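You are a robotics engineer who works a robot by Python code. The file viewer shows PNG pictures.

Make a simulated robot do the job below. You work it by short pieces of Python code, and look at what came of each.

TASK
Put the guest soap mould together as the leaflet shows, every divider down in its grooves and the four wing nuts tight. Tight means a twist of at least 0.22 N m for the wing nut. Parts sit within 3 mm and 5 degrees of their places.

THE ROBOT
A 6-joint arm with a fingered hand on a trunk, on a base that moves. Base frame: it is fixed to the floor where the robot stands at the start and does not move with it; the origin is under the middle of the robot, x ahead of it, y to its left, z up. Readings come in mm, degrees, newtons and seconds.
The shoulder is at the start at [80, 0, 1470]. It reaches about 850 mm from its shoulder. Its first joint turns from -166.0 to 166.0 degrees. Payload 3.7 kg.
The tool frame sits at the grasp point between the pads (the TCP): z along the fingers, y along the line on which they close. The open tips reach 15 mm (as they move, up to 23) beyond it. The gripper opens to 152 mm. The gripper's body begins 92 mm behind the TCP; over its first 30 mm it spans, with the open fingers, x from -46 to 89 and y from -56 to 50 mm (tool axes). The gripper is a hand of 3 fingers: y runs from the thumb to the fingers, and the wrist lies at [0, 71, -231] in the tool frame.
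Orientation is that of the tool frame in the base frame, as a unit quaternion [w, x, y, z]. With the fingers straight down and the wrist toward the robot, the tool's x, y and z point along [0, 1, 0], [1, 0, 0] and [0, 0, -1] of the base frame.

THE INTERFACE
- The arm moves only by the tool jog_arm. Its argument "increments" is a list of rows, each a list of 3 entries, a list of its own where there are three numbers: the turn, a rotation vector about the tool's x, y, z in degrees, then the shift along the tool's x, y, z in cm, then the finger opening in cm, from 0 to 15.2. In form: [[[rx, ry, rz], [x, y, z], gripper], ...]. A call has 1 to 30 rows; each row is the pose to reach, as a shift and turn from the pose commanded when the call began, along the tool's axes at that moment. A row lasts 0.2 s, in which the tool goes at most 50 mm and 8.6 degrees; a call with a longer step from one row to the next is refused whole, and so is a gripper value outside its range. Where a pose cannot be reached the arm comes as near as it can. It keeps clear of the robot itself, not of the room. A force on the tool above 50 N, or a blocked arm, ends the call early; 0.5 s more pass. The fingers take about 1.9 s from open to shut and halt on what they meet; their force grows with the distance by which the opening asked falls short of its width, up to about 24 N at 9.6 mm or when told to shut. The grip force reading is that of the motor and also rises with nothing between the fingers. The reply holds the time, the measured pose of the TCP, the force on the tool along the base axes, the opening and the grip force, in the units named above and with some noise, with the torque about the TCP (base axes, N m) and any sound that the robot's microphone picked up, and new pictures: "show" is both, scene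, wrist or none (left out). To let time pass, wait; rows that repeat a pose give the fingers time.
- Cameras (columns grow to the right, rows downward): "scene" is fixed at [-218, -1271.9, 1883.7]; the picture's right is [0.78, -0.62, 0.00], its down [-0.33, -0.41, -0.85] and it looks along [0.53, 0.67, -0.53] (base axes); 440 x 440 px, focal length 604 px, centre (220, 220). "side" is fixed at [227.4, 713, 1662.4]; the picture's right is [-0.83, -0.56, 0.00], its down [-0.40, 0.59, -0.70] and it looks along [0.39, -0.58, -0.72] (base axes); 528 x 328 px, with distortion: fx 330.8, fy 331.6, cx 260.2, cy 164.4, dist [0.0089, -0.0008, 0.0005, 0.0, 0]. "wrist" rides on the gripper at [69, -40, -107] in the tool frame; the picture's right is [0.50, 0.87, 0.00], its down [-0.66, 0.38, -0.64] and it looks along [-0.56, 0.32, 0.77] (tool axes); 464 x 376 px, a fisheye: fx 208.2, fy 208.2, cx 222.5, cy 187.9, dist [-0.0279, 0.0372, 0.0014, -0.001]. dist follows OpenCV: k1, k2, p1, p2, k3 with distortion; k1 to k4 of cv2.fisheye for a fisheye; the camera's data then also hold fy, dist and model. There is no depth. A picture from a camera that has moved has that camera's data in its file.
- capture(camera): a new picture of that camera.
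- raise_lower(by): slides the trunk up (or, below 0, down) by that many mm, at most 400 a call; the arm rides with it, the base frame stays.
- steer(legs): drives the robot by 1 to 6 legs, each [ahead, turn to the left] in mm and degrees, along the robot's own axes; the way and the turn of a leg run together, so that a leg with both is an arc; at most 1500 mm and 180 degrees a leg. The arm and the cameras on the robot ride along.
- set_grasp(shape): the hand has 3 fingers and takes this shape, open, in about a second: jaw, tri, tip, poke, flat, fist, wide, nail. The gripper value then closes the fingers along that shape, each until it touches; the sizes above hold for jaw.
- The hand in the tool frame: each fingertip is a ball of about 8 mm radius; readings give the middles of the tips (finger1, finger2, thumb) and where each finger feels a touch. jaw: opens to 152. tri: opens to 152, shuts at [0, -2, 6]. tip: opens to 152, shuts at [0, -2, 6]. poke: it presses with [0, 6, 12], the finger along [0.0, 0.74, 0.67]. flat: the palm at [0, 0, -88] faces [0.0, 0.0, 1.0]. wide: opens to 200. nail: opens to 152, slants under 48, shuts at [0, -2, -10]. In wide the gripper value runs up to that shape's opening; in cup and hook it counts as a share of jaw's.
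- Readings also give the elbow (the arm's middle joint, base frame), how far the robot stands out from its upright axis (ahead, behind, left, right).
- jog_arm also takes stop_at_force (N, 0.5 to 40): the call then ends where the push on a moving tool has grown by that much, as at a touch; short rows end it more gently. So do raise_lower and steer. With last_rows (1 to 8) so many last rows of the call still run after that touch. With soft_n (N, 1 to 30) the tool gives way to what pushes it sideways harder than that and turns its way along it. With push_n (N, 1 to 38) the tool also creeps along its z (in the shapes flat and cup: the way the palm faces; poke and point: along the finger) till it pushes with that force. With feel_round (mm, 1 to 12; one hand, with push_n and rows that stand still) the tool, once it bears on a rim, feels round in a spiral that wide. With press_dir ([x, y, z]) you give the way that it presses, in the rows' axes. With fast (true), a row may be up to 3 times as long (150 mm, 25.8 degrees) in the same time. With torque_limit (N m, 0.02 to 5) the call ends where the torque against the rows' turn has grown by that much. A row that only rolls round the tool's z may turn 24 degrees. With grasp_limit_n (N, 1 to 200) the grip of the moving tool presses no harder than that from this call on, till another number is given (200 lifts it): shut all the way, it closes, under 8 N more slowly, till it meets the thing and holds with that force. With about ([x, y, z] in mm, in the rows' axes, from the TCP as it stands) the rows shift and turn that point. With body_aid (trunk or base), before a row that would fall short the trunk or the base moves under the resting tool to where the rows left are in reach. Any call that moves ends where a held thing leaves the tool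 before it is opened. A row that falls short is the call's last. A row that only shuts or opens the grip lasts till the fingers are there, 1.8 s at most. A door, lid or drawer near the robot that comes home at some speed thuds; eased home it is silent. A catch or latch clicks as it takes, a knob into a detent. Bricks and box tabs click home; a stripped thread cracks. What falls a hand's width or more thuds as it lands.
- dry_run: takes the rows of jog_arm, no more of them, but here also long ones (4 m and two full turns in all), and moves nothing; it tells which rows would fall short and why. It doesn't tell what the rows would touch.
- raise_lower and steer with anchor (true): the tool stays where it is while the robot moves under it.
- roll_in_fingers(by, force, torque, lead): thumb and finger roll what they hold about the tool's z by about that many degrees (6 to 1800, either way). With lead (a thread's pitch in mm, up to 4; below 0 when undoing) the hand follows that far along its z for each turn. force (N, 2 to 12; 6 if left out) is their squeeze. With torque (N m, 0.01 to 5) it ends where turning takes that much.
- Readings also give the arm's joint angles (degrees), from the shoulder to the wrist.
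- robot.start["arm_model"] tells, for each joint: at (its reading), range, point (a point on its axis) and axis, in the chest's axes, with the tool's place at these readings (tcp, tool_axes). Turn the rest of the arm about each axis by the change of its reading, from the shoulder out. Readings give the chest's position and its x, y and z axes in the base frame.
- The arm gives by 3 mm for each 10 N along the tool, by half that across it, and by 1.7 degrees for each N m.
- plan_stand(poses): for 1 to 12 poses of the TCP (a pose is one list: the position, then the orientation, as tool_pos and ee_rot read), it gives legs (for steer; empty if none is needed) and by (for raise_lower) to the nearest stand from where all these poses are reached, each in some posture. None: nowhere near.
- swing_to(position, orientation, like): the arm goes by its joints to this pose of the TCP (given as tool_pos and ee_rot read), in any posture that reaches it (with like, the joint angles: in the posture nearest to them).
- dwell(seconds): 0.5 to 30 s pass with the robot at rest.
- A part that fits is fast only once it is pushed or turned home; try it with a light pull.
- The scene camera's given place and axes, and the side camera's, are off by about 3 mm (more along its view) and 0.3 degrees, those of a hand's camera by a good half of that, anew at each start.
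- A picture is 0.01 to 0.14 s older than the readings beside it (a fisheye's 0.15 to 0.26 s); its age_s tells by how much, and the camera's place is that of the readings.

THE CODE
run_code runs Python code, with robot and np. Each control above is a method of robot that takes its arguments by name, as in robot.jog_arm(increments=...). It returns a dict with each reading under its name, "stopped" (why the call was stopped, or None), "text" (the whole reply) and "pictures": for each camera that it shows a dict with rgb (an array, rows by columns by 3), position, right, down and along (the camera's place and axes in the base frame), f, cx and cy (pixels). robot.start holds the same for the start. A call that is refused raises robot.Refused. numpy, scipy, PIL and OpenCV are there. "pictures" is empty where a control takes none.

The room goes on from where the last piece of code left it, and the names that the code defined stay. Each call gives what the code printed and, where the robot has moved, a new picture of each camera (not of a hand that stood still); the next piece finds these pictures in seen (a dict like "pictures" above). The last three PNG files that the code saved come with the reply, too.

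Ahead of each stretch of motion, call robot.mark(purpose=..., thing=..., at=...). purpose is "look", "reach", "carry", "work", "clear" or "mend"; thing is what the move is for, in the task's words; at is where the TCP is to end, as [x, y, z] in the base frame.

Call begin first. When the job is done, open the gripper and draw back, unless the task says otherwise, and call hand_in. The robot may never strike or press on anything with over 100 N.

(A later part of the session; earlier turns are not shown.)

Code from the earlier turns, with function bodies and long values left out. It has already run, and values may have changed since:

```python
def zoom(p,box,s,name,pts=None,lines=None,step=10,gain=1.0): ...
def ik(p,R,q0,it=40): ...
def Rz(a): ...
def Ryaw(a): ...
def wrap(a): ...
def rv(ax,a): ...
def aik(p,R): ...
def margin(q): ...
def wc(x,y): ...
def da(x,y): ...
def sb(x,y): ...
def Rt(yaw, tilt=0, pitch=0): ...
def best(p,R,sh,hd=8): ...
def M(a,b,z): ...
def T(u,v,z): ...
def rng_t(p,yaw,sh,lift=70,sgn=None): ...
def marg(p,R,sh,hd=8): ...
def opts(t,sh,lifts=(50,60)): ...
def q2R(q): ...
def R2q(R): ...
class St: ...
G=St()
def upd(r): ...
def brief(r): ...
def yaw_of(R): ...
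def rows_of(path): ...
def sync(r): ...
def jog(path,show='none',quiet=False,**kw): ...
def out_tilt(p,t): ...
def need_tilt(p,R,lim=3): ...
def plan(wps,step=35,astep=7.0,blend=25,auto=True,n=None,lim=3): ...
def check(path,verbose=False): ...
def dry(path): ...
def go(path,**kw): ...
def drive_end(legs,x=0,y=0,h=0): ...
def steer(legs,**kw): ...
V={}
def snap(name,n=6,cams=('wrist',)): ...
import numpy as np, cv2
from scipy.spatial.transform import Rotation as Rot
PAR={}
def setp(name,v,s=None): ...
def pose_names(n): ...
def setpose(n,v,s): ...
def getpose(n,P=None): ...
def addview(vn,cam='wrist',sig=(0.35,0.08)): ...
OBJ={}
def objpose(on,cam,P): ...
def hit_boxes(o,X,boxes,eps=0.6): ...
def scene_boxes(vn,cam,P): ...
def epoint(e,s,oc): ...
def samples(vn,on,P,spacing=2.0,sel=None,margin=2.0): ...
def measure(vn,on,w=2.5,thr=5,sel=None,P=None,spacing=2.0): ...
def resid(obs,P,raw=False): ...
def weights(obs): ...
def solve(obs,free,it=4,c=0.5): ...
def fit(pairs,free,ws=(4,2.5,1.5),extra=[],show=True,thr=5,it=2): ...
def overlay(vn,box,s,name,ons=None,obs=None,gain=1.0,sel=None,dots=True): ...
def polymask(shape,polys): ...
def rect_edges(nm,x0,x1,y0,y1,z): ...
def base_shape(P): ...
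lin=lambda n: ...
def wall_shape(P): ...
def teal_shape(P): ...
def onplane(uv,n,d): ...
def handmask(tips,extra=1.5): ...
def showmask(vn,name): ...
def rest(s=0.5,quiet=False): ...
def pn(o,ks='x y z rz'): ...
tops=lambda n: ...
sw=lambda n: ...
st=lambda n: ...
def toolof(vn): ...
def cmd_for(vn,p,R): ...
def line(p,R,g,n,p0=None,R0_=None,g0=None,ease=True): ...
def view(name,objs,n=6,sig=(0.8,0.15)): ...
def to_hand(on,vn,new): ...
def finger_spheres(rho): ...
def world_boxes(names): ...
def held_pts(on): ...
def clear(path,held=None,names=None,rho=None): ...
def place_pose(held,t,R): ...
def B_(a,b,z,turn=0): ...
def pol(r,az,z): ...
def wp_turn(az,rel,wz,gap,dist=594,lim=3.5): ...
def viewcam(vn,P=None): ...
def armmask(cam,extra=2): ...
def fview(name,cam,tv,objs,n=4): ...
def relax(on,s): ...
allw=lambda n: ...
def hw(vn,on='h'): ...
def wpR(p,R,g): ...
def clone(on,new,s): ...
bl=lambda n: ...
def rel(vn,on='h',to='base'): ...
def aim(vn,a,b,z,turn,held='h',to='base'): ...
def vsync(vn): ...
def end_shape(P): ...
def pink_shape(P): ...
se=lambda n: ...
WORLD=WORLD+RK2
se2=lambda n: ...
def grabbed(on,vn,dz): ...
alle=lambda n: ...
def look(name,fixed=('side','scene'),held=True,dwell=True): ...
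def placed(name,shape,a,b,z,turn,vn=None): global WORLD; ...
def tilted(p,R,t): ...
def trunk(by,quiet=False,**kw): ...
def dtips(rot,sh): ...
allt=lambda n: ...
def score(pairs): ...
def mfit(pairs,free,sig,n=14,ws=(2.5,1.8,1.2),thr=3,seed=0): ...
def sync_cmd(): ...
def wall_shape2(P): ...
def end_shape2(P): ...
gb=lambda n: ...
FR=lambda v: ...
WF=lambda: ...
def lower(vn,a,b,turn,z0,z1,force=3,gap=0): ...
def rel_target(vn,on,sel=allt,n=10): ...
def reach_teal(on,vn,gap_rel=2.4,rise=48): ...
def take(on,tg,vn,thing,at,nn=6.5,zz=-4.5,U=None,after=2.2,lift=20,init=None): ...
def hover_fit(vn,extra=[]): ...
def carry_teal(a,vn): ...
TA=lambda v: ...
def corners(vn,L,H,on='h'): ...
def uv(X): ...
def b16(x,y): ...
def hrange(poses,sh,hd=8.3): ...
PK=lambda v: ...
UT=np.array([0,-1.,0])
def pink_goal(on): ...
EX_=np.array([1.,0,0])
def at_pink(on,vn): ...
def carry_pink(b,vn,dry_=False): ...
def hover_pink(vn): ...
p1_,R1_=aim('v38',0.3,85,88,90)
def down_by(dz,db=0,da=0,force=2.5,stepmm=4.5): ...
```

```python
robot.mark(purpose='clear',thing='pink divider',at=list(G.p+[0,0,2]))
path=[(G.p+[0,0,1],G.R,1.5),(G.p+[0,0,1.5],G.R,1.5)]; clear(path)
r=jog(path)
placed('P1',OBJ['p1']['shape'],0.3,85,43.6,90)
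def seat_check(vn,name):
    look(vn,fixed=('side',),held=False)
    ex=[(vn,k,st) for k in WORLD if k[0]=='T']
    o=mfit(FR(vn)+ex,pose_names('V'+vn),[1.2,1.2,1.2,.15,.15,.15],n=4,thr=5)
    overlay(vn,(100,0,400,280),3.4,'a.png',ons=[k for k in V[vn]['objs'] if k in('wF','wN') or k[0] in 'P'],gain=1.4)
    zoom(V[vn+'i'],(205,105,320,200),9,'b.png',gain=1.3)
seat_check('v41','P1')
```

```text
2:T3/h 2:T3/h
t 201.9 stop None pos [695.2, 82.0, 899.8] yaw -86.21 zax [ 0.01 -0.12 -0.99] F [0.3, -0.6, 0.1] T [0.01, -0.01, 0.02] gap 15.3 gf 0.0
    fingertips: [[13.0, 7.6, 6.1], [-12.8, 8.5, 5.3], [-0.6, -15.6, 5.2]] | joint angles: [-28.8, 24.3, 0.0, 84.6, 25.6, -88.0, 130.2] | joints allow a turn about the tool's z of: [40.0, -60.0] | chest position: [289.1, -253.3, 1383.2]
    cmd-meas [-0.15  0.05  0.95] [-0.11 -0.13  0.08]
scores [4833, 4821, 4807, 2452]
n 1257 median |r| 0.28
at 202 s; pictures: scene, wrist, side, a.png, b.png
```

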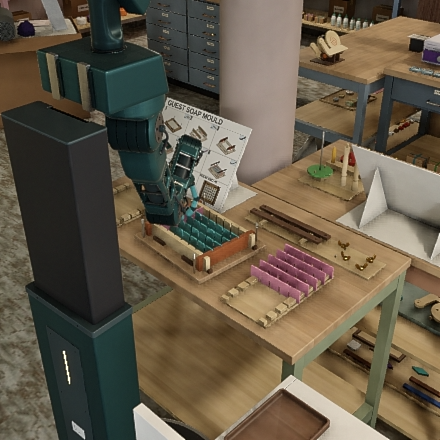

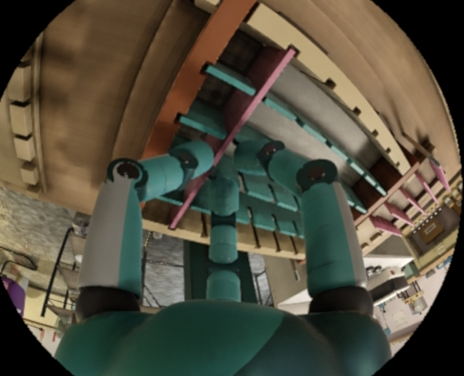

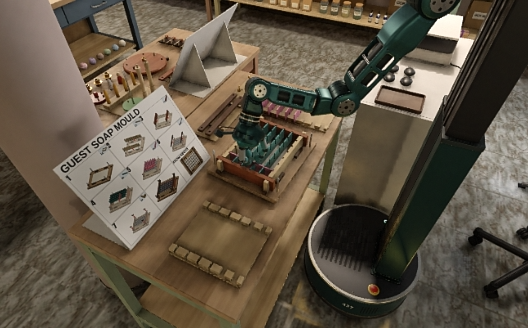

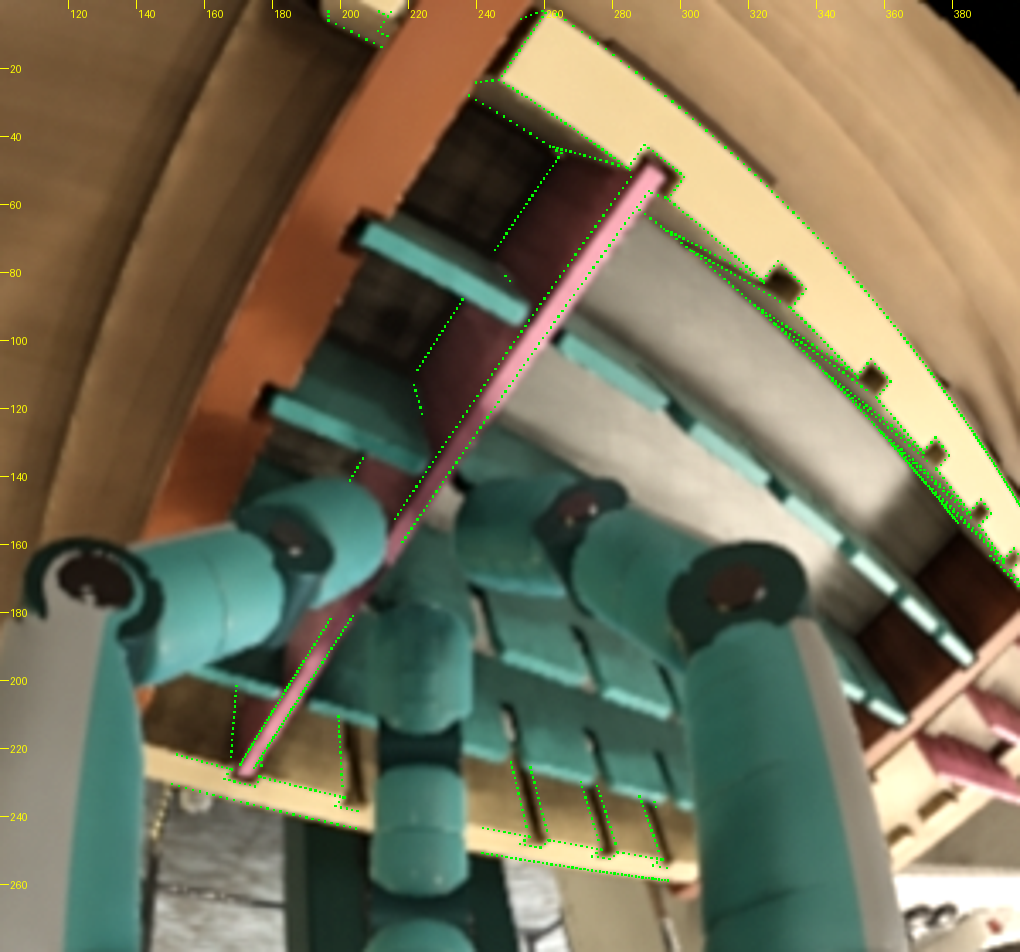

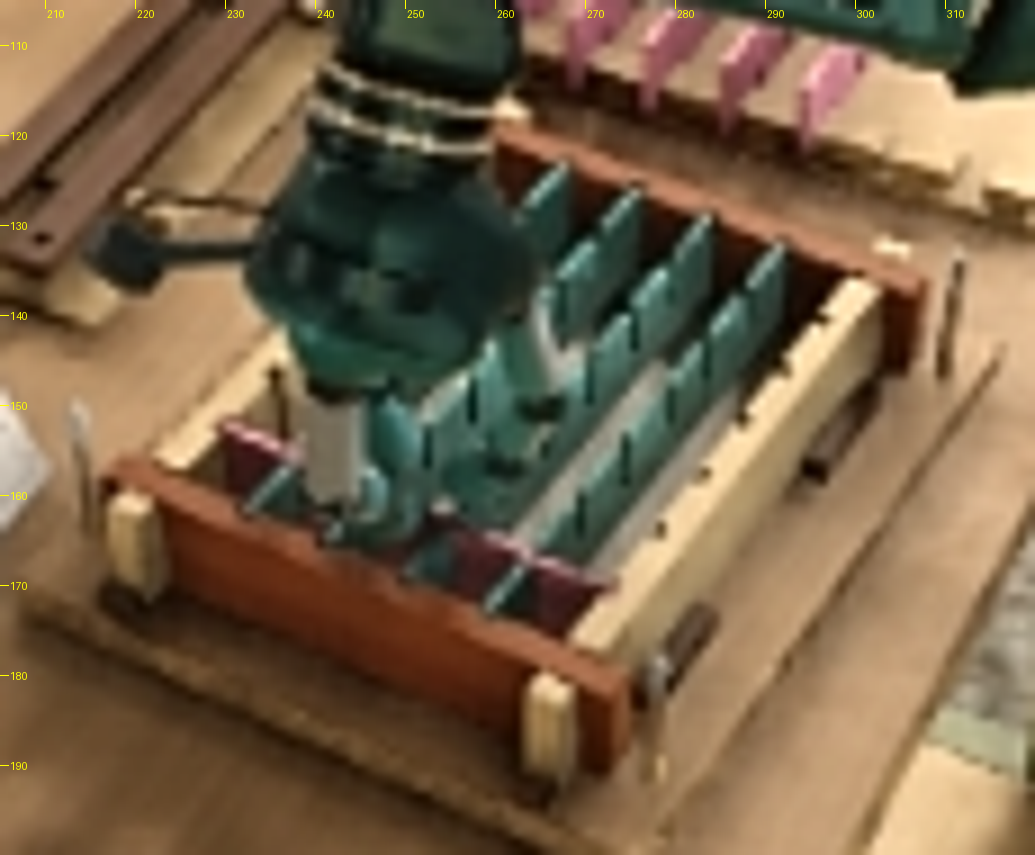

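```python
def reach_pink(on,vn):
    tp=pink_goal(on); robot.mark(purpose='reach',thing='next pink divider',at=list(tp))
    y0=yaw_of(G.R); w0=wpR(G.p+[0,0,22],G.R,1.8)
    p_a=np.r_[0.85*G.p[:2]+0.15*tp[:2],938]; p_b=np.r_[0.12*G.p[:2]+0.88*tp[:2],932]
    path=plan([w0,(p_a,y0-12,2.2,0.6*w0[3]),(p_b,-168,2.6),(tp+[0,0,32],-172.4,2.6),(tp,-172.4,2.6)],blend=18)
    clear(path); assert check(path)>1
    r=go(path[:-2],quiet=True); assert not r['stopped']
    r=jog(path[-2:],stop_at_force=4); assert not r['stopped']
    return at_pink(on,vn)
tg,Rg=reach_pink('p2','v42')
```

```text
7:P1/h 20:P1/h 34:T2/h 38:T2/h 37:T2/h 37:T2/h 36:eR/h 34:eR/h 33:eR/h 35:eR/h 51:p2/h 49:p2/h 49:p2/h 38:p2/h 20:p2/h 4:p2/h 3:p2/h
rows 17 min margin 11.2
t 207.9 stop None pos [714.6, -320.6, 865.5] yaw -172.30 zax [-0. -0. -1.] F [0.0, -0.7, 0.5] T [-0.01, -0.01, 0.0] gap 24.8 gf 0.0
    fingertips: [[17.6, 10.8, 5.4], [-17.4, 11.5, 6.3], [0.4, -21.1, 5.8]] | joint angles: [29.8, -0.2, 0.0, 109.8, 17.0, -73.5, 154.4] | joints allow a turn about the tool's z of: [10.0, -70.0] | chest position: [289.2, -253.4, 1383.2]
    cmd-meas [0.86 0.17 1.2 ] [ 0.1  -0.24 -0.1 ]
scores [1143, 1143, 1142, 1142, 1142, 1142, 1142, 1140, 1048, 1045]
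n 334 median |r| 0.24 g.x=0.56(0.11)  g.y=-7.48(0.09)  g.z=-3.75(0.26)  g.rx=-179.84(0.21)  g.ry=0.09(0.15)  g.rz=-89.78(0.06)
part in tool: n 7.48 along 0.56 z -3.75 (array([ 721.96, -321.29,  869.12]), array([0.05, 0.09, 7.49])) [-179.84    0.09  -89.78]
at 208 s; pictures: scene, wrist, side, a.png
```

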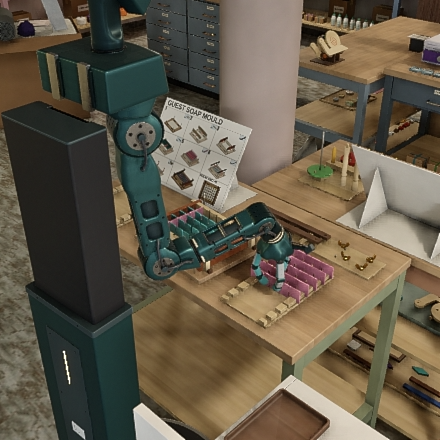

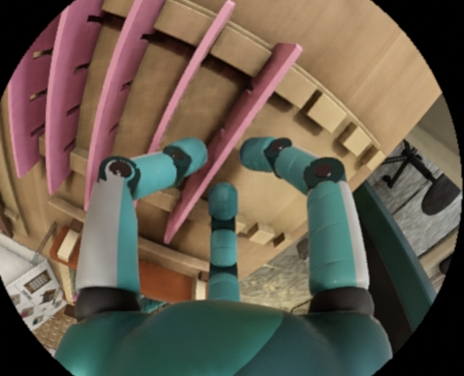

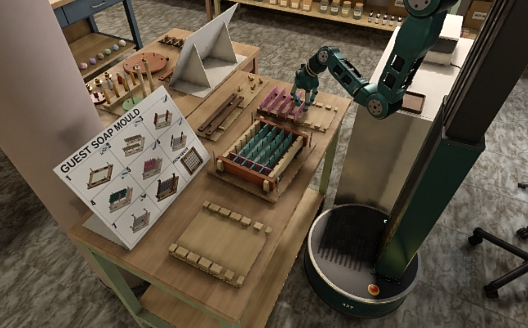

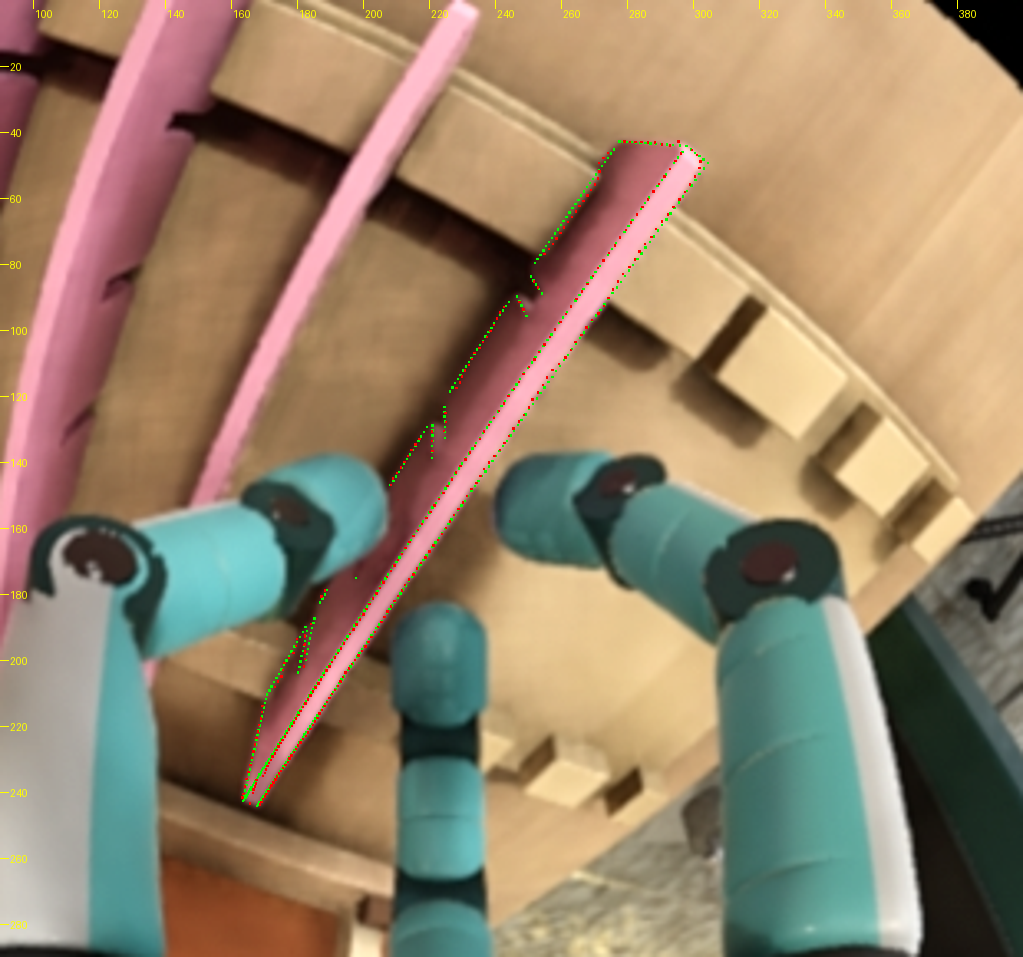

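```python
def take_pink(on,tg,vn,b):
    U=UT; d=(tg@U-6.5)*U+(tg@EX_)*EX_+np.array([0,0,tg[2]+2.3]); print('shift',d.round(2)); assert np.linalg.norm(d)<6
    pa=G.p+G.R@d; pb=pa+G.R@U*2.2
    r=jog([(pa,G.R,G.gap-0.5),(pa,G.R,0),(pb,G.R,0),(pb,G.R,0)],quiet=True)
    robot.mark(purpose='carry',thing='pink divider',at=list(B_(0,b,57)[0]))
    r=jog(line(G.p+[0,0,32],G.R,0,3),stop_at_force=6); assert not r['stopped']
    WORLD.remove(on); look(vn,fixed=(),dwell=False)
    setpose('h',[0.3,-2.7,-3.8,-179.3,6.5,-89.6],[3,3,3,4,4,4]); OBJ['h']=dict(shape=OBJ[on]['shape'],frame='tool')
    o=mfit([(vn,'h',allt)],pose_names('h'),[.8,.8,1,1,2,.6],n=12)
    overlay(vn,(130,0,360,270),3.2,'b.png',ons=['h'],gain=1.3,obs=o)
    assert abs(PAR['h.ry']-6)<4.5 and abs(PAR['h.x'])<3 and abs(PAR['h.rx']+180)<4 and 6<G.last['finger_gap']<10
def carry_pink(b,vn,zh=91):
    pp,pR=place_pose('h',*B_(0.3,b,zh,90)); z=pp[2]+30
    path=plan([(np.r_[G.p[:2],G.p[2]+26],-172.4,0),(np.r_[0.85*G.p[:2]+0.15*pp[:2],z],-160,0),wpR(pp+[0,-4,26],pR,0),wpR(pp,pR,0)],blend=18)
    clear(path,'h'); m=check(path); assert m>1
    r=go(path); assert not r['stopped']; hover_pink(vn)
take_pink('p2',tg,'v42h',51)
carry_pink(51,'v43')
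```

```text
shift [ 0.56 -0.98 -1.45]
t 211.8 stop None pos [719.4, -321.0, 899.7] yaw -172.30 zax [-0. -0. -1.] F [0.6, -0.3, -1.0] T [0.0, 0.0, -0.02] gap 1.1 gf 23.6
    fingertips: [[6.4, 3.0, 5.5], [-4.4, 2.7, 6.3], [0.1, -11.0, 7.0]] | touch: [[3.1, -0.3, 6.6], [-3.3, -0.4, 5.9], [0.8, -5.8, 6.2]] | joint angles: [29.4, 2.0, 0.0, 114.9, 16.3, -80.3, 156.8] | joints allow a turn about the tool's z of: [10.0, -70.0] | chest position: [289.1, -253.4, 1383.2]
    cmd-meas [-0.72  0.44  0.45] [ 0.17 -0.15 -0.1 ]
scores [551, 551, 545, 517, 516, 516, 513, 385, 378, 332, 312, 300]
n 226 median |r| 0.25 h.x=1.28(0.17)  h.y=-2.99(0.13)  h.z=-0.74(0.35)  h.rx=-178.44(0.33)  h.ry=8.23(0.19)  h.rz=-88.73(0.16)
Traceback (most recent call last):
  File "code105", line 17, in <module>
    take_pink('p2',tg,'v42h',51)
    ~~~~~~~~~^^^^^^^^^^^^^^^^^^^
  File "code105", line 11, in take_pink
    assert abs(PAR['h.ry']-6)<4.5 and abs(PAR['h.x'])<3 and abs(PAR['h.rx']+180)<4 and 6<G.last['finger_gap']<10
           ^^^^^^^^^^^^^^^^^^^^^^^^^^^^^^^^^^^^^^^^^^^^^^^^^^^^^^^^^^^^^^^^^^^^^^^^^^^^^^^^^^^^^^^^^^^^^^^^^^^^^
AssertionError
at 212 s; pictures: scene, wrist, side, b.png
```

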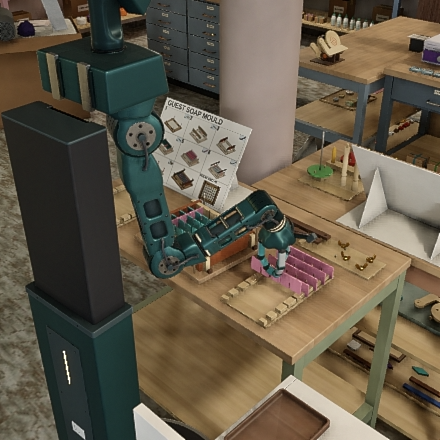

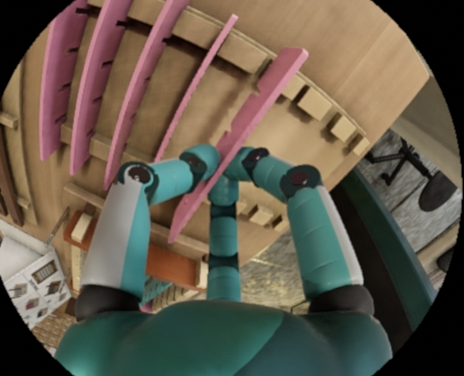

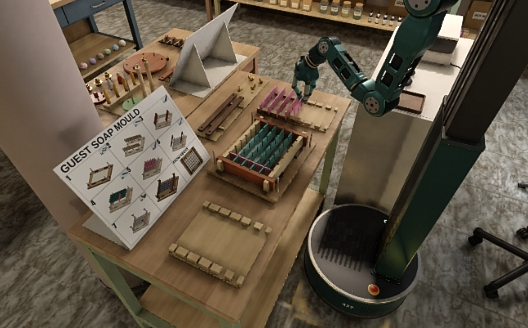

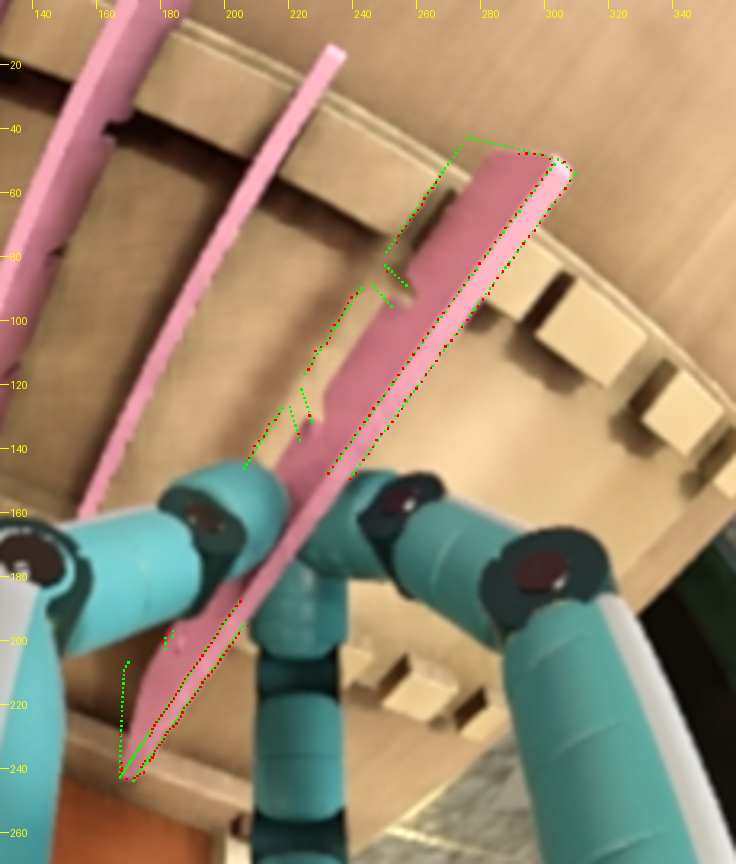

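```python
def fit_h(vn,leans=(-5,-2.5,0,2.5,5,7.5)):
    res=[]
    for ln in leans:
        for z in (-1.5,-3.8):
            setpose('h',[0.3,-4+0.15*ln,z,-179.5,ln,-89.7],[3,3,3,4,4,4])
            try: fit([(vn,'h',allt)],pose_names('h'),ws=(2.5,1.8,1.2),thr=3,show=False,it=1)
            except Exception as e: continue
            res.append((score([(vn,'h',allt)]),[PAR[k] for k in pose_names('h')]))
    res.sort(key=lambda a:-a[0]); print([(int(s),round(float(v[4]),1)) for s,v in res])
    setpose('h',res[0][1],[3,3,3,4,4,4]); o=fit([(vn,'h',allt)],pose_names('h'),ws=(1.2,),thr=3)
    overlay(vn,(130,0,360,270),3.2,'b.png',ons=['h'],gain=1.3,obs=o); return res[0][0]
fit_h('v42h')
```

```text
[(678, -0.8), (678, -0.8), (678, -0.8), (678, -0.8), (678, -0.8), (678, -0.8), (551, 8.2), (551, 8.2), (551, 8.3), (539, 0.7), (539, 0.7), (530, 0.6)]
n 261 median |r| 0.14 h.x=1.27(0.14)  h.y=-3.30(0.11)  h.z=-1.69(0.28)  h.rx=-179.19(0.25)  h.ry=-0.79(0.13)  h.rz=-89.30(0.07)
at 212 s; pictures: b.png
```

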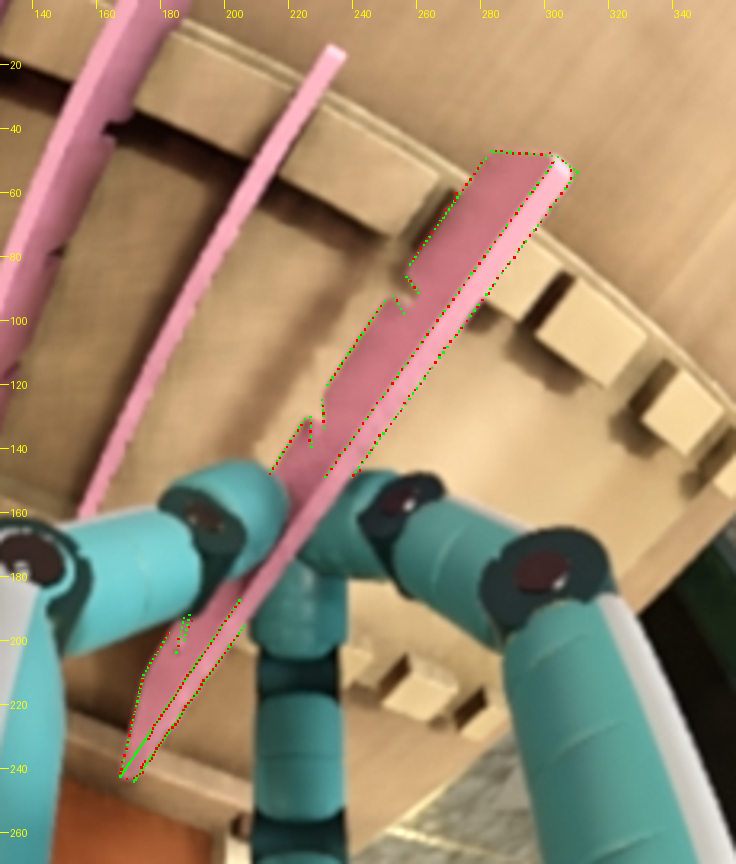

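```python
def take_pink(on,tg,vn,b):
    U=UT; d=(tg@U-6.8)*U+(tg@EX_)*EX_+np.array([0,0,tg[2]+2.3]); print('shift',d.round(2)); assert np.linalg.norm(d)<6
    pa=G.p+G.R@d; pb=pa+G.R@U*2.4
    r=jog([(pa,G.R,G.gap-0.5),(pa,G.R,0),(pb,G.R,0),(pb,G.R,0)],quiet=True)
    robot.mark(purpose='carry',thing='pink divider',at=list(B_(0,b,57)[0]))
    r=jog(line(G.p+[0,0,32],G.R,0,3),stop_at_force=6); assert not r['stopped']
    WORLD.remove(on); look(vn,fixed=(),dwell=False)
    OBJ['h']=dict(shape=OBJ[on]['shape'],frame='tool'); s=fit_h(vn)
    assert s>600 and abs(PAR['h.x'])<3 and abs(wrap(PAR['h.rx']+180))<4
carry_pink(51,'v43')
```

```text
29:p3/h 35:p3/p 42:p3/p 47:eR/p 36:eR/p 35:eR/p 34:eR/p 33:eR/p 32:eR/p 31:eR/p 31:wF/p 31:wF/p 31:wF/p 31:wF/p 16:wN/p 5:wF/p
rows 16 min margin 14.2
t 215.5 stop None pos [695.8, 47.8, 929.8] yaw -85.76 zax [ 0.02  0.01 -1.  ] F [0.4, 0.4, 0.0] T [0.0, -0.01, -0.03] gap 1.1 gf 23.7
    fingertips: [[6.4, 3.0, 5.5], [-4.4, 2.7, 6.3], [0.1, -11.0, 7.0]] | touch: [-, -, [-0.3, -5.0, 6.6]] | joint angles: [-21.3, 19.0, 0.0, 98.1, 34.6, -93.5, 127.8] | joints allow a turn about the tool's z of: [40.0, -40.0] | chest position: [289.1, -253.4, 1383.2]
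    cmd-meas [0.7  0.96 0.09] [0.23 0.14 0.14]
scores [4491, 4491, 4490, 4490, 4490, 3029]
n 1300 median |r| 0.23 
scores [647, 647, 647, 647, 647, 646, 646, 646]
n 271 median |r| 0.22 h.x=1.33(0.14)  h.y=-3.37(0.11)  h.z=-2.27(0.28)  h.rx=-179.60(0.25)  h.ry=-0.54(0.15)  h.rz=-89.40(0.07)
(array([ 0.13, 51.5 , 91.88]), array([-0.39, -0.01, 90.1 ])) [-0.86, 1.97, 0.75, -0.08, -0.04, 0.14]
[[ 87.4  51.7  92.5]
 [-87.2  51.4  91.3]
 [ 87.7  51.7  52.5]
 [-86.9  51.4  51.3]]
at 216 s; pictures: scene, wrist, side, a.png
```

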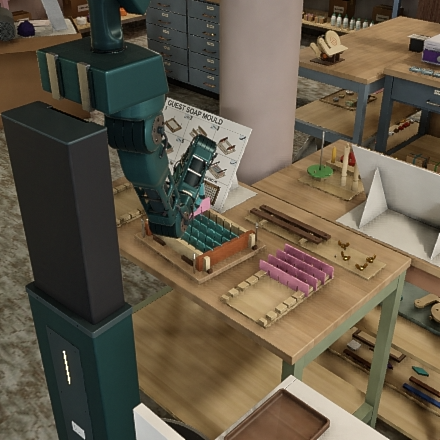

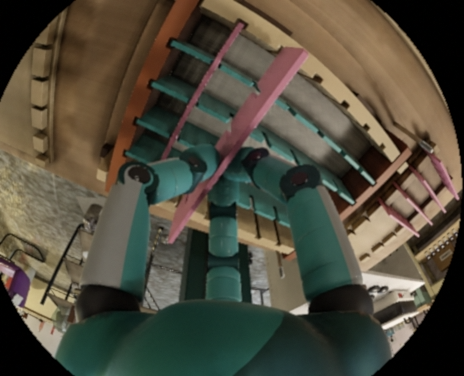

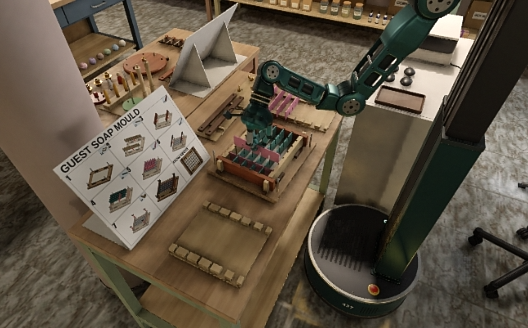

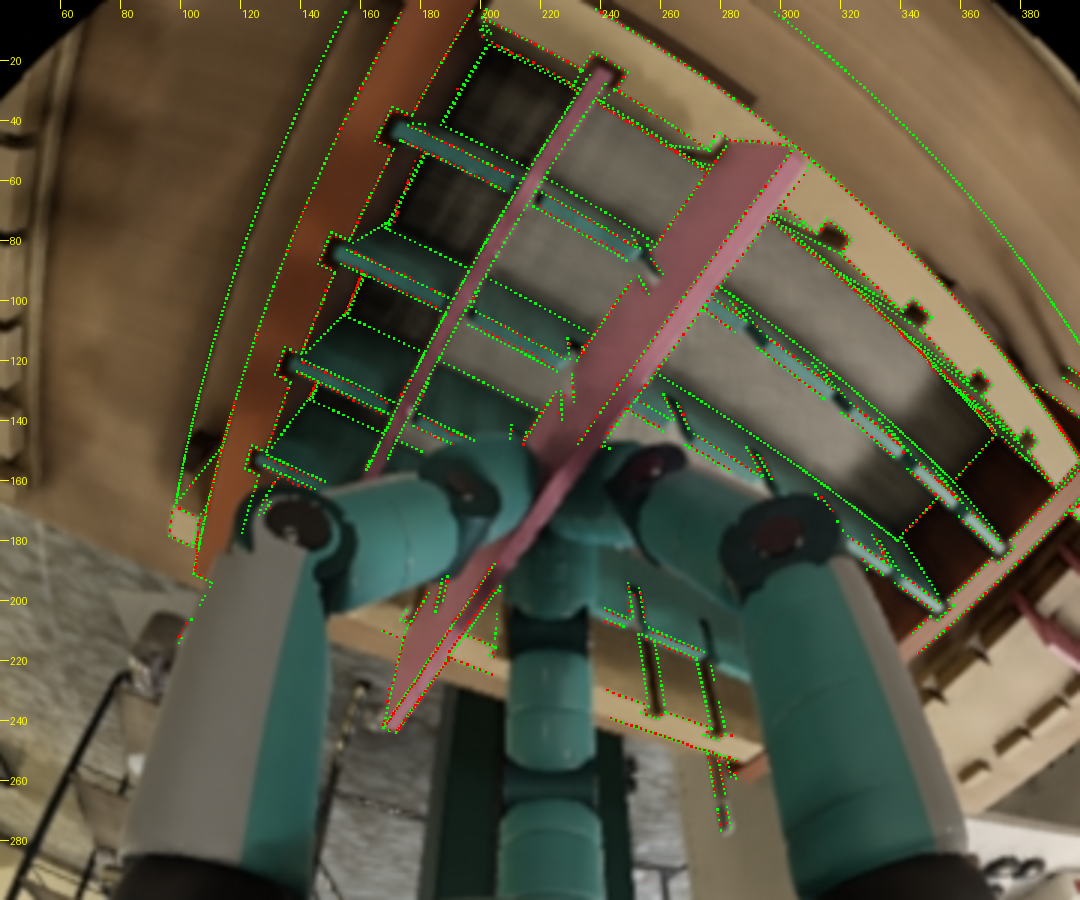

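```python
def seat_pink(b,vh,vn,name):
    c=corners(vh,PAR['PL'],40); m=c[2:].mean(0); top=c[:2].mean(0)
    da=0.35-m[0]; db=b-0.5*(m[1]+top[1]); print('da,db',round(da,2),round(db,2))
    assert abs(da)<1.0 and abs(db)<2 and abs(c[2,1]-c[3,1])<2.5 and abs(m[1]-top[1])<1.3
    h0=np.array([PAR[k] for k in pose_names('h')])
    zt=43.6+14.8-PAR['h.z']+0.8
    r=down_by(top[2]-zt,db=db,da=da if abs(da)>0.25 else 0); assert not r['stopped']
    release_pink(b,vn,name,h0)
def release_pink(b,vn,name,h0):
    look(vn,fixed=(),dwell=False)
    o2=mfit([(vn,'h',lambda n:n.startswith('top'))],pn('h','y z rx rz'),[.3,.5,.7,.3],n=4)
    h1=np.array([PAR[k] for k in pose_names('h')]); print('moved in hand',(h1-h0).round(2),'F',G.last['wrist_force'])
    assert abs(h1[3]-h0[3])<2 and abs(h1[2]-h0[2])<2
    robot.mark(purpose='clear',thing='pink divider',at=list(G.p+[0,0,2]))
    path=[(G.p+[0,0,1],G.R,1.5),(G.p+[0,0,1.5],G.R,1.5)]; clear(path)
    r=jog(path); placed(name,OBJ['p1']['shape'],0.3,b,43.6,90); seat_check(vn+'s',name)
seat_pink(51,'v43','v44','P2')
```

```text
da,db -0.05 -0.55
27:T3/h 23:T3/h 18:T3/h 14:T3/h 10:T3/h 6:T3/h 2:T3/h
t 217.7 stop None pos [696.8, 48.0, 897.9] yaw -85.76 zax [ 0.02  0.01 -1.  ] F [0.2, -0.5, 0.1] T [-0.04, -0.03, -0.02] gap 1.2 gf 24.4
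    fingertips: [[6.4, 3.0, 5.5], [-4.4, 2.7, 6.3], [0.1, -11.0, 7.0]] | touch: [-, -, [-0.4, -6.8, 6.0]] | joint angles: [-21.2, 17.6, 0.0, 93.3, 34.5, -88.4, 124.3] | joints allow a turn about the tool's z of: [40.0, -50.0] | chest position: [289.2, -253.3, 1383.2]
    cmd-meas [-0.26  0.21  1.57] [0.23 0.14 0.14]
went down 31.7
scores [542, 542, 527, 527]
n 180 median |r| 0.14 h.y=-3.90(0.16)  h.z=-3.68(0.41)  h.rx=-177.51(0.27)  h.rz=-88.19(0.11)
moved in hand [ 0.   -0.54 -1.41  2.08  0.    1.22] F [0.2, -0.5, 0.1]
Traceback (most recent call last):
  File "code108", line 17, in <module>
    seat_pink(51,'v43','v44','P2')
    ~~~~~~~~~^^^^^^^^^^^^^^^^^^^^^
  File "code108", line 8, in seat_pink
    release_pink(b,vn,name,h0)
    ~~~~~~~~~~~~^^^^^^^^^^^^^^
  File "code108", line 13, in release_pink
    assert abs(h1[3]-h0[3])<2 and abs(h1[2]-h0[2])<2
           ^^^^^^^^^^^^^^^^^^^^^^^^^^^^^^^^^^^^^^^^^
AssertionError
at 218 s; pictures: scene, wrist, side
```

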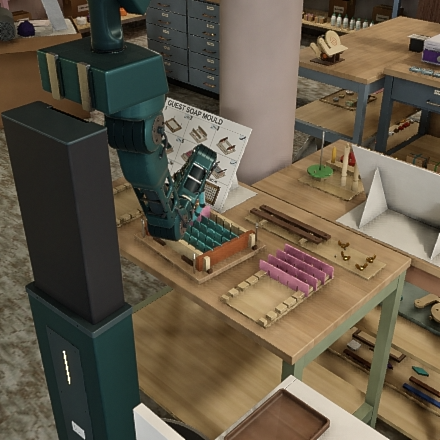

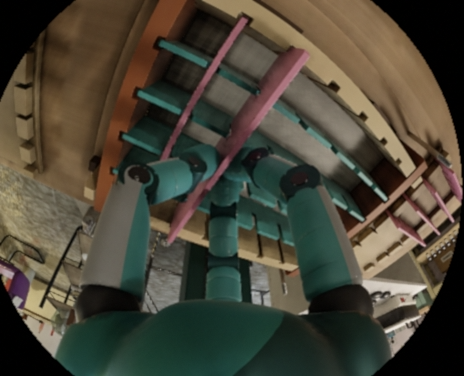

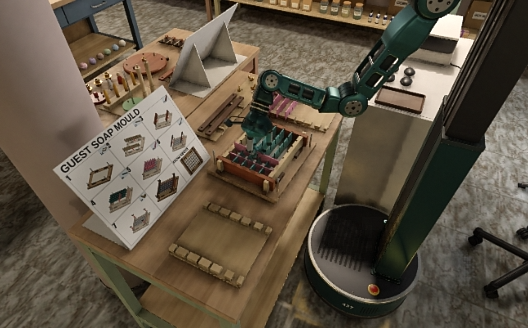

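```python
vn='v44'
ex=[(vn,k,st) for k in WORLD if k[0]=='T']
o=mfit(FR(vn)+ex,pose_names('V'+vn),[1.2,1.2,1.2,.15,.15,.15],n=6,thr=5)
setpose('h',[1.3,-3.37,-2.2,-179.5,-0.6,-89.4],[3,3,3,4,4,4])
o2=mfit([(vn,'h',allt)],pose_names('h'),[.5,.5,.5,.8,1.,.5],n=10)
print(rel(vn)); print(corners(vn,PAR['PL'],40))
overlay(vn,(130,0,360,270),4,'a.png',ons=['h','wF','wN'],gain=1.5,obs=o2)
```

```text
scores [3805, 3657, 3451, 2820, 2795, 2060]
n 973 median |r| 0.38 
scores [681, 678, 678, 678, 677, 677, 677, 677, 677, 677]
n 240 median |r| 0.20 h.x=-0.56(0.17)  h.y=-4.93(0.14)  h.z=-6.45(0.39)  h.rx=-182.59(0.42)  h.ry=-1.81(0.16)  h.rz=-89.86(0.10)
(array([-1.26, 51.48, 66.35]), array([-3.18,  1.77, 90.38]))
[[ 85.9  52.2  71.2]
 [-88.4  50.8  61.5]
 [ 88.1  51.   31.3]
 [-86.2  49.5  21.6]]
at 218 s; pictures: a.png
```

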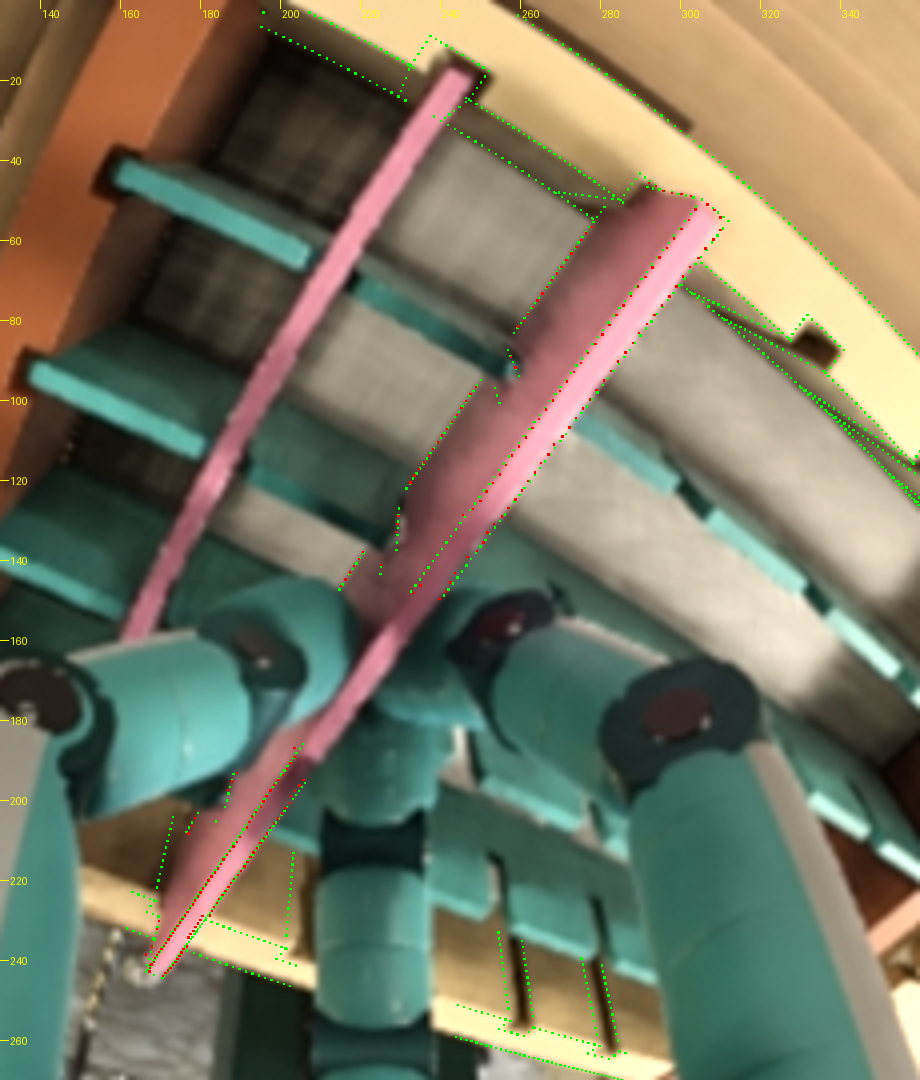

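```python
look('v45',fixed=('side',),dwell=False); vn='v45'
setpose('Vv45',[PAR[k] for k in pose_names('Vv43')],[1.5,1.5,1.5,.2,.2,.2])
ex=[(vn,k,st) for k in WORLD if k[0]=='T']
o=mfit(FR(vn)+ex,pose_names('V'+vn),[1.2,1.2,1.2,.15,.15,.15],n=10,thr=5); print([round(float(PAR[k]),2) for k in pose_names('V'+vn)])
setpose('h',[1.3,-3.37,-2.2,-179.5,-0.6,-89.4],[3,3,3,4,4,4])
o2=mfit([(vn,'h',allt)],pose_names('h'),[.5,.5,.5,.8,1.,.5],n=10)
print(rel(vn)); print(corners(vn,PAR['PL'],40))
overlay(vn,(130,0,360,270),4,'a.png',ons=['h','wF','wN'],gain=1.5,obs=o2)
zoom(V[vn],(130,0,360,270),4,'b.png',gain=1.5)
overlay(vn+'i',(210,115,300,195),11,'c.png',ons=['h'],gain=1.3)
```

```text
scores [5300, 5298, 5298, 5298, 4569, 3831, 3089, 3067, 2807, 2806]
n 1386 median |r| 0.24 
[-1.24, 3.06, 4.75, 0.04, -0.08, 0.28]
scores [696, 695, 690, 690, 690, 690, 690, 690, 690, 690]
n 243 median |r| 0.22 h.x=-0.46(0.17)  h.y=-4.90(0.14)  h.z=-6.34(0.39)  h.rx=-182.45(0.42)  h.ry=-1.77(0.15)  h.rz=-89.80(0.10)
(array([-1.55, 52.67, 68.19]), array([-3.24,  1.24, 90.44]))
[[ 85.6  53.4  73.1]
 [-88.7  51.9  63.3]
 [ 87.9  52.6  33.2]
 [-86.4  51.1  23.3]]
at 218 s; pictures: a.png, b.png, c.png
```

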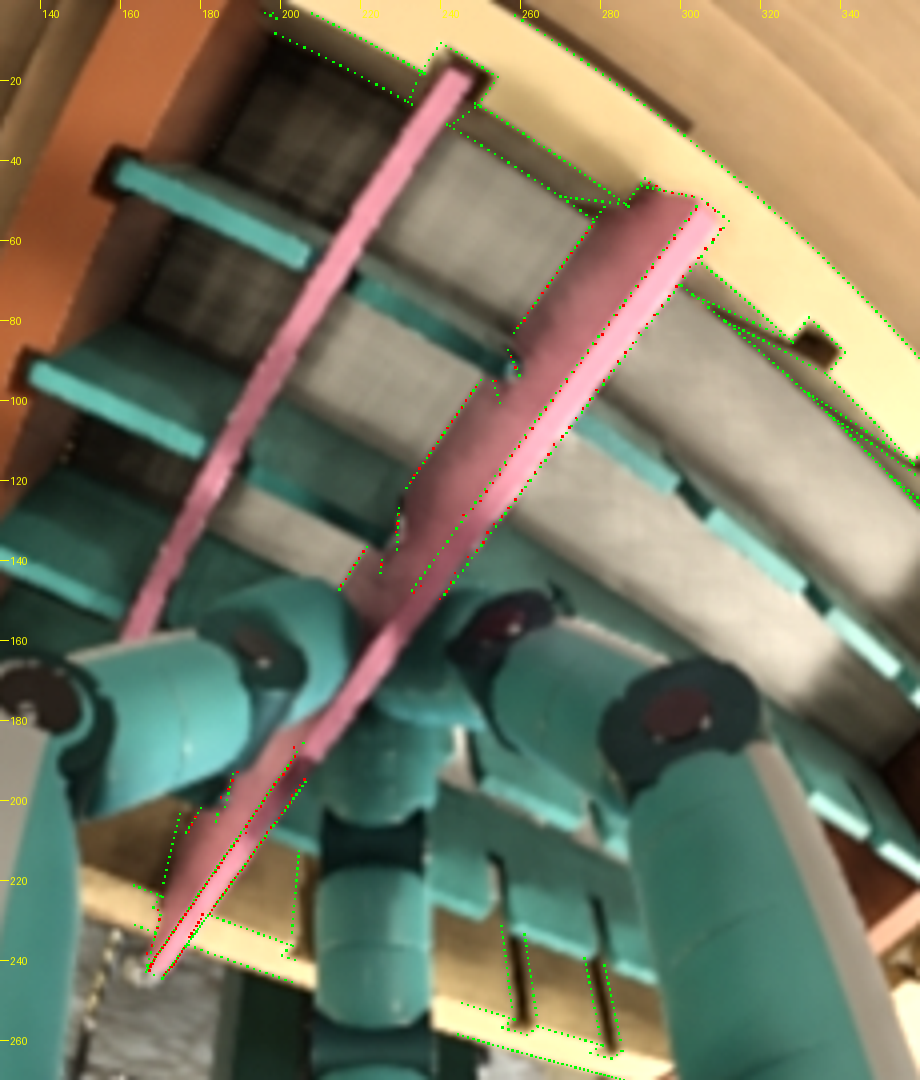

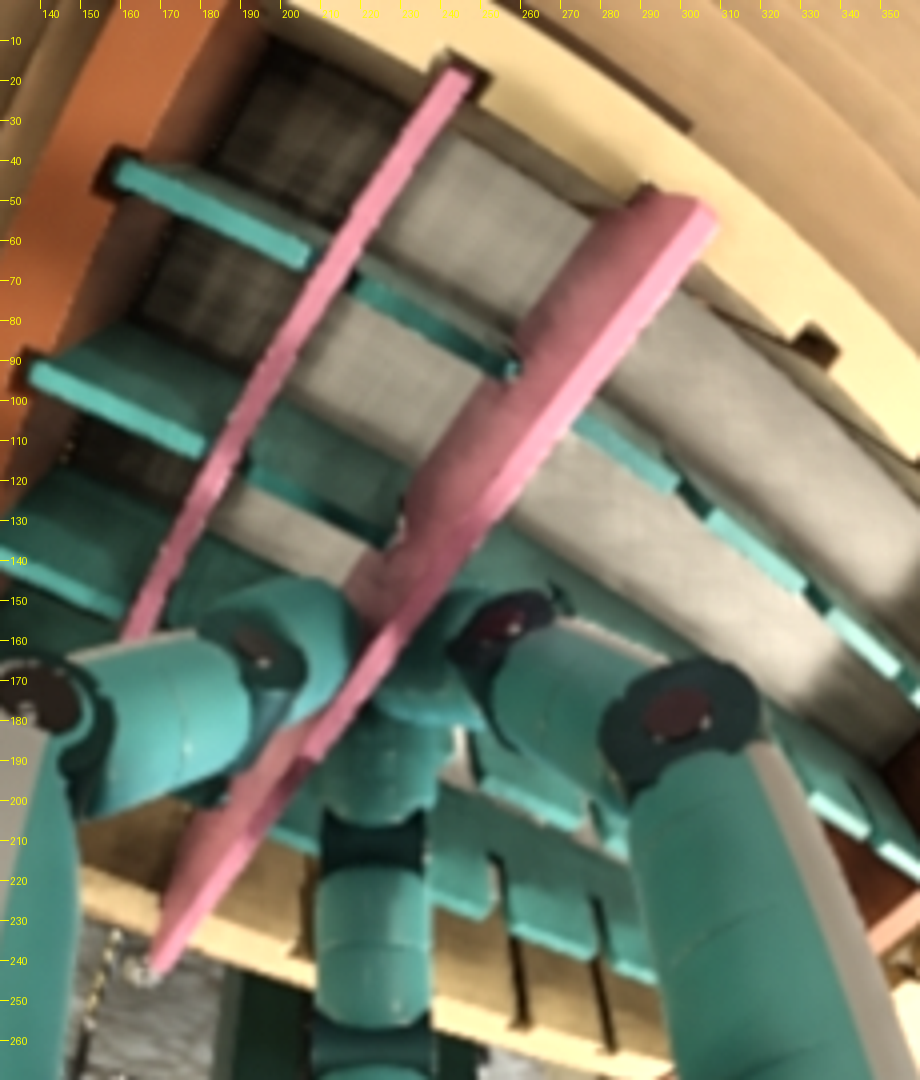

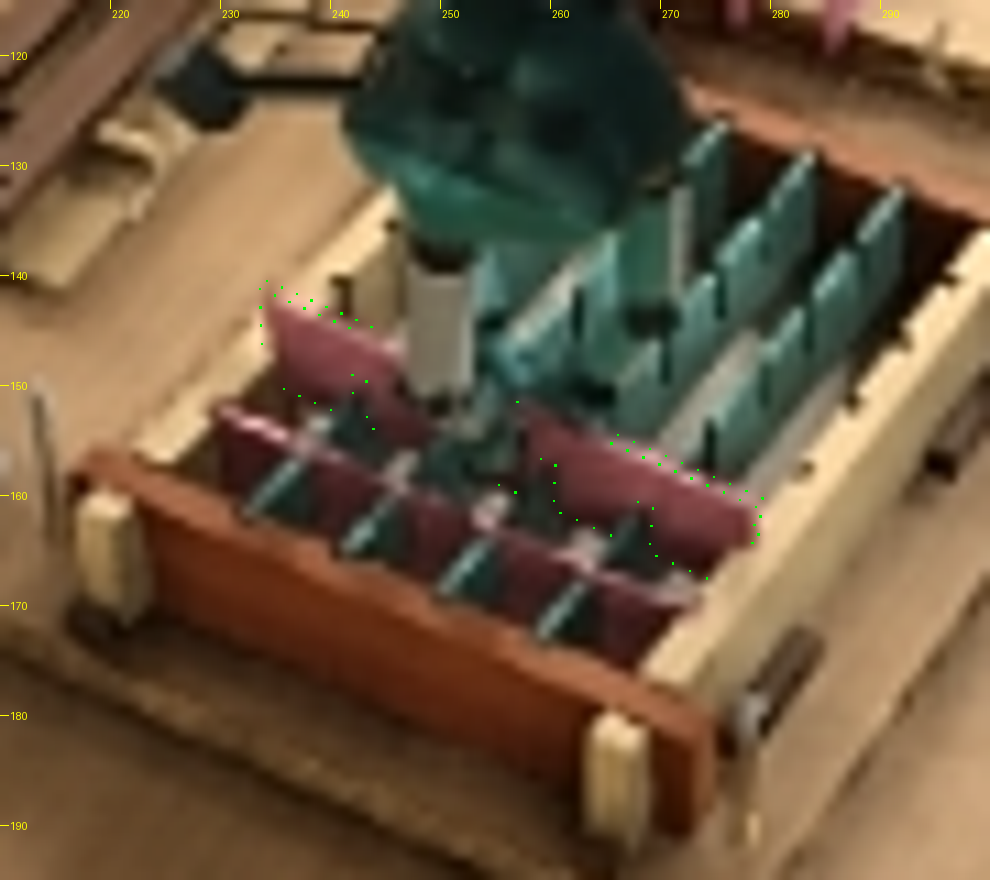

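```python
r=rest(0.5)
look('v46',fixed=('side',),dwell=False); vn='v46'
setpose('Vv46',[PAR[k] for k in pose_names('Vv45')],[2,2,2,.2,.2,.2])
ex=[(vn,k,st) for k in WORLD if k[0]=='T']
o=mfit(FR(vn)+ex,pose_names('V'+vn),[1.2,1.2,1.5,.15,.15,.15],n=10,thr=5); print([round(float(PAR[k]),2) for k in pose_names('V'+vn)])
d=np.abs(V['v46i']['rgb'].astype(float)-V['v41i']['rgb'].astype(float))*3
zoom(np.clip(d,0,255).astype(np.uint8),(205,105,320,205),8,'a.png')
print(G.p, sync_cmd(), G.p)
```

```text
t 218.2 stop None pos [696.9, 48.0, 898.1] yaw -85.76 zax [ 0.02  0.01 -1.  ] F [-0.1, -0.7, 0.3] T [-0.04, 0.01, 0.02] gap 1.2 gf 23.7
    mean force: [-0.15, -0.58, -0.24] | fingertips: [[6.4, 3.0, 5.5], [-4.4, 2.7, 6.3], [0.1, -11.0, 7.0]] | touch: [-, -, [-0.9, -5.7, 7.0]] | joint angles: [-21.2, 17.5, 0.0, 93.4, 34.5, -88.4, 124.3] | chest position: [289.2, -253.3, 1383.2]
scores [5416, 5412, 5412, 5412, 5412, 5412, 5411, 5405, 5399, 2462]
n 1423 median |r| 0.25 
[-1.18, 2.94, 1.41, 0.01, -0.06, 0.31]
[696.54  48.21 899.47] (array([-0.24, -0.53, -0.11]), array([-0.02,  0.  ,  0.  ])) [696.3   47.68 899.35]
at 218 s; pictures: scene, wrist, side, a.png
```

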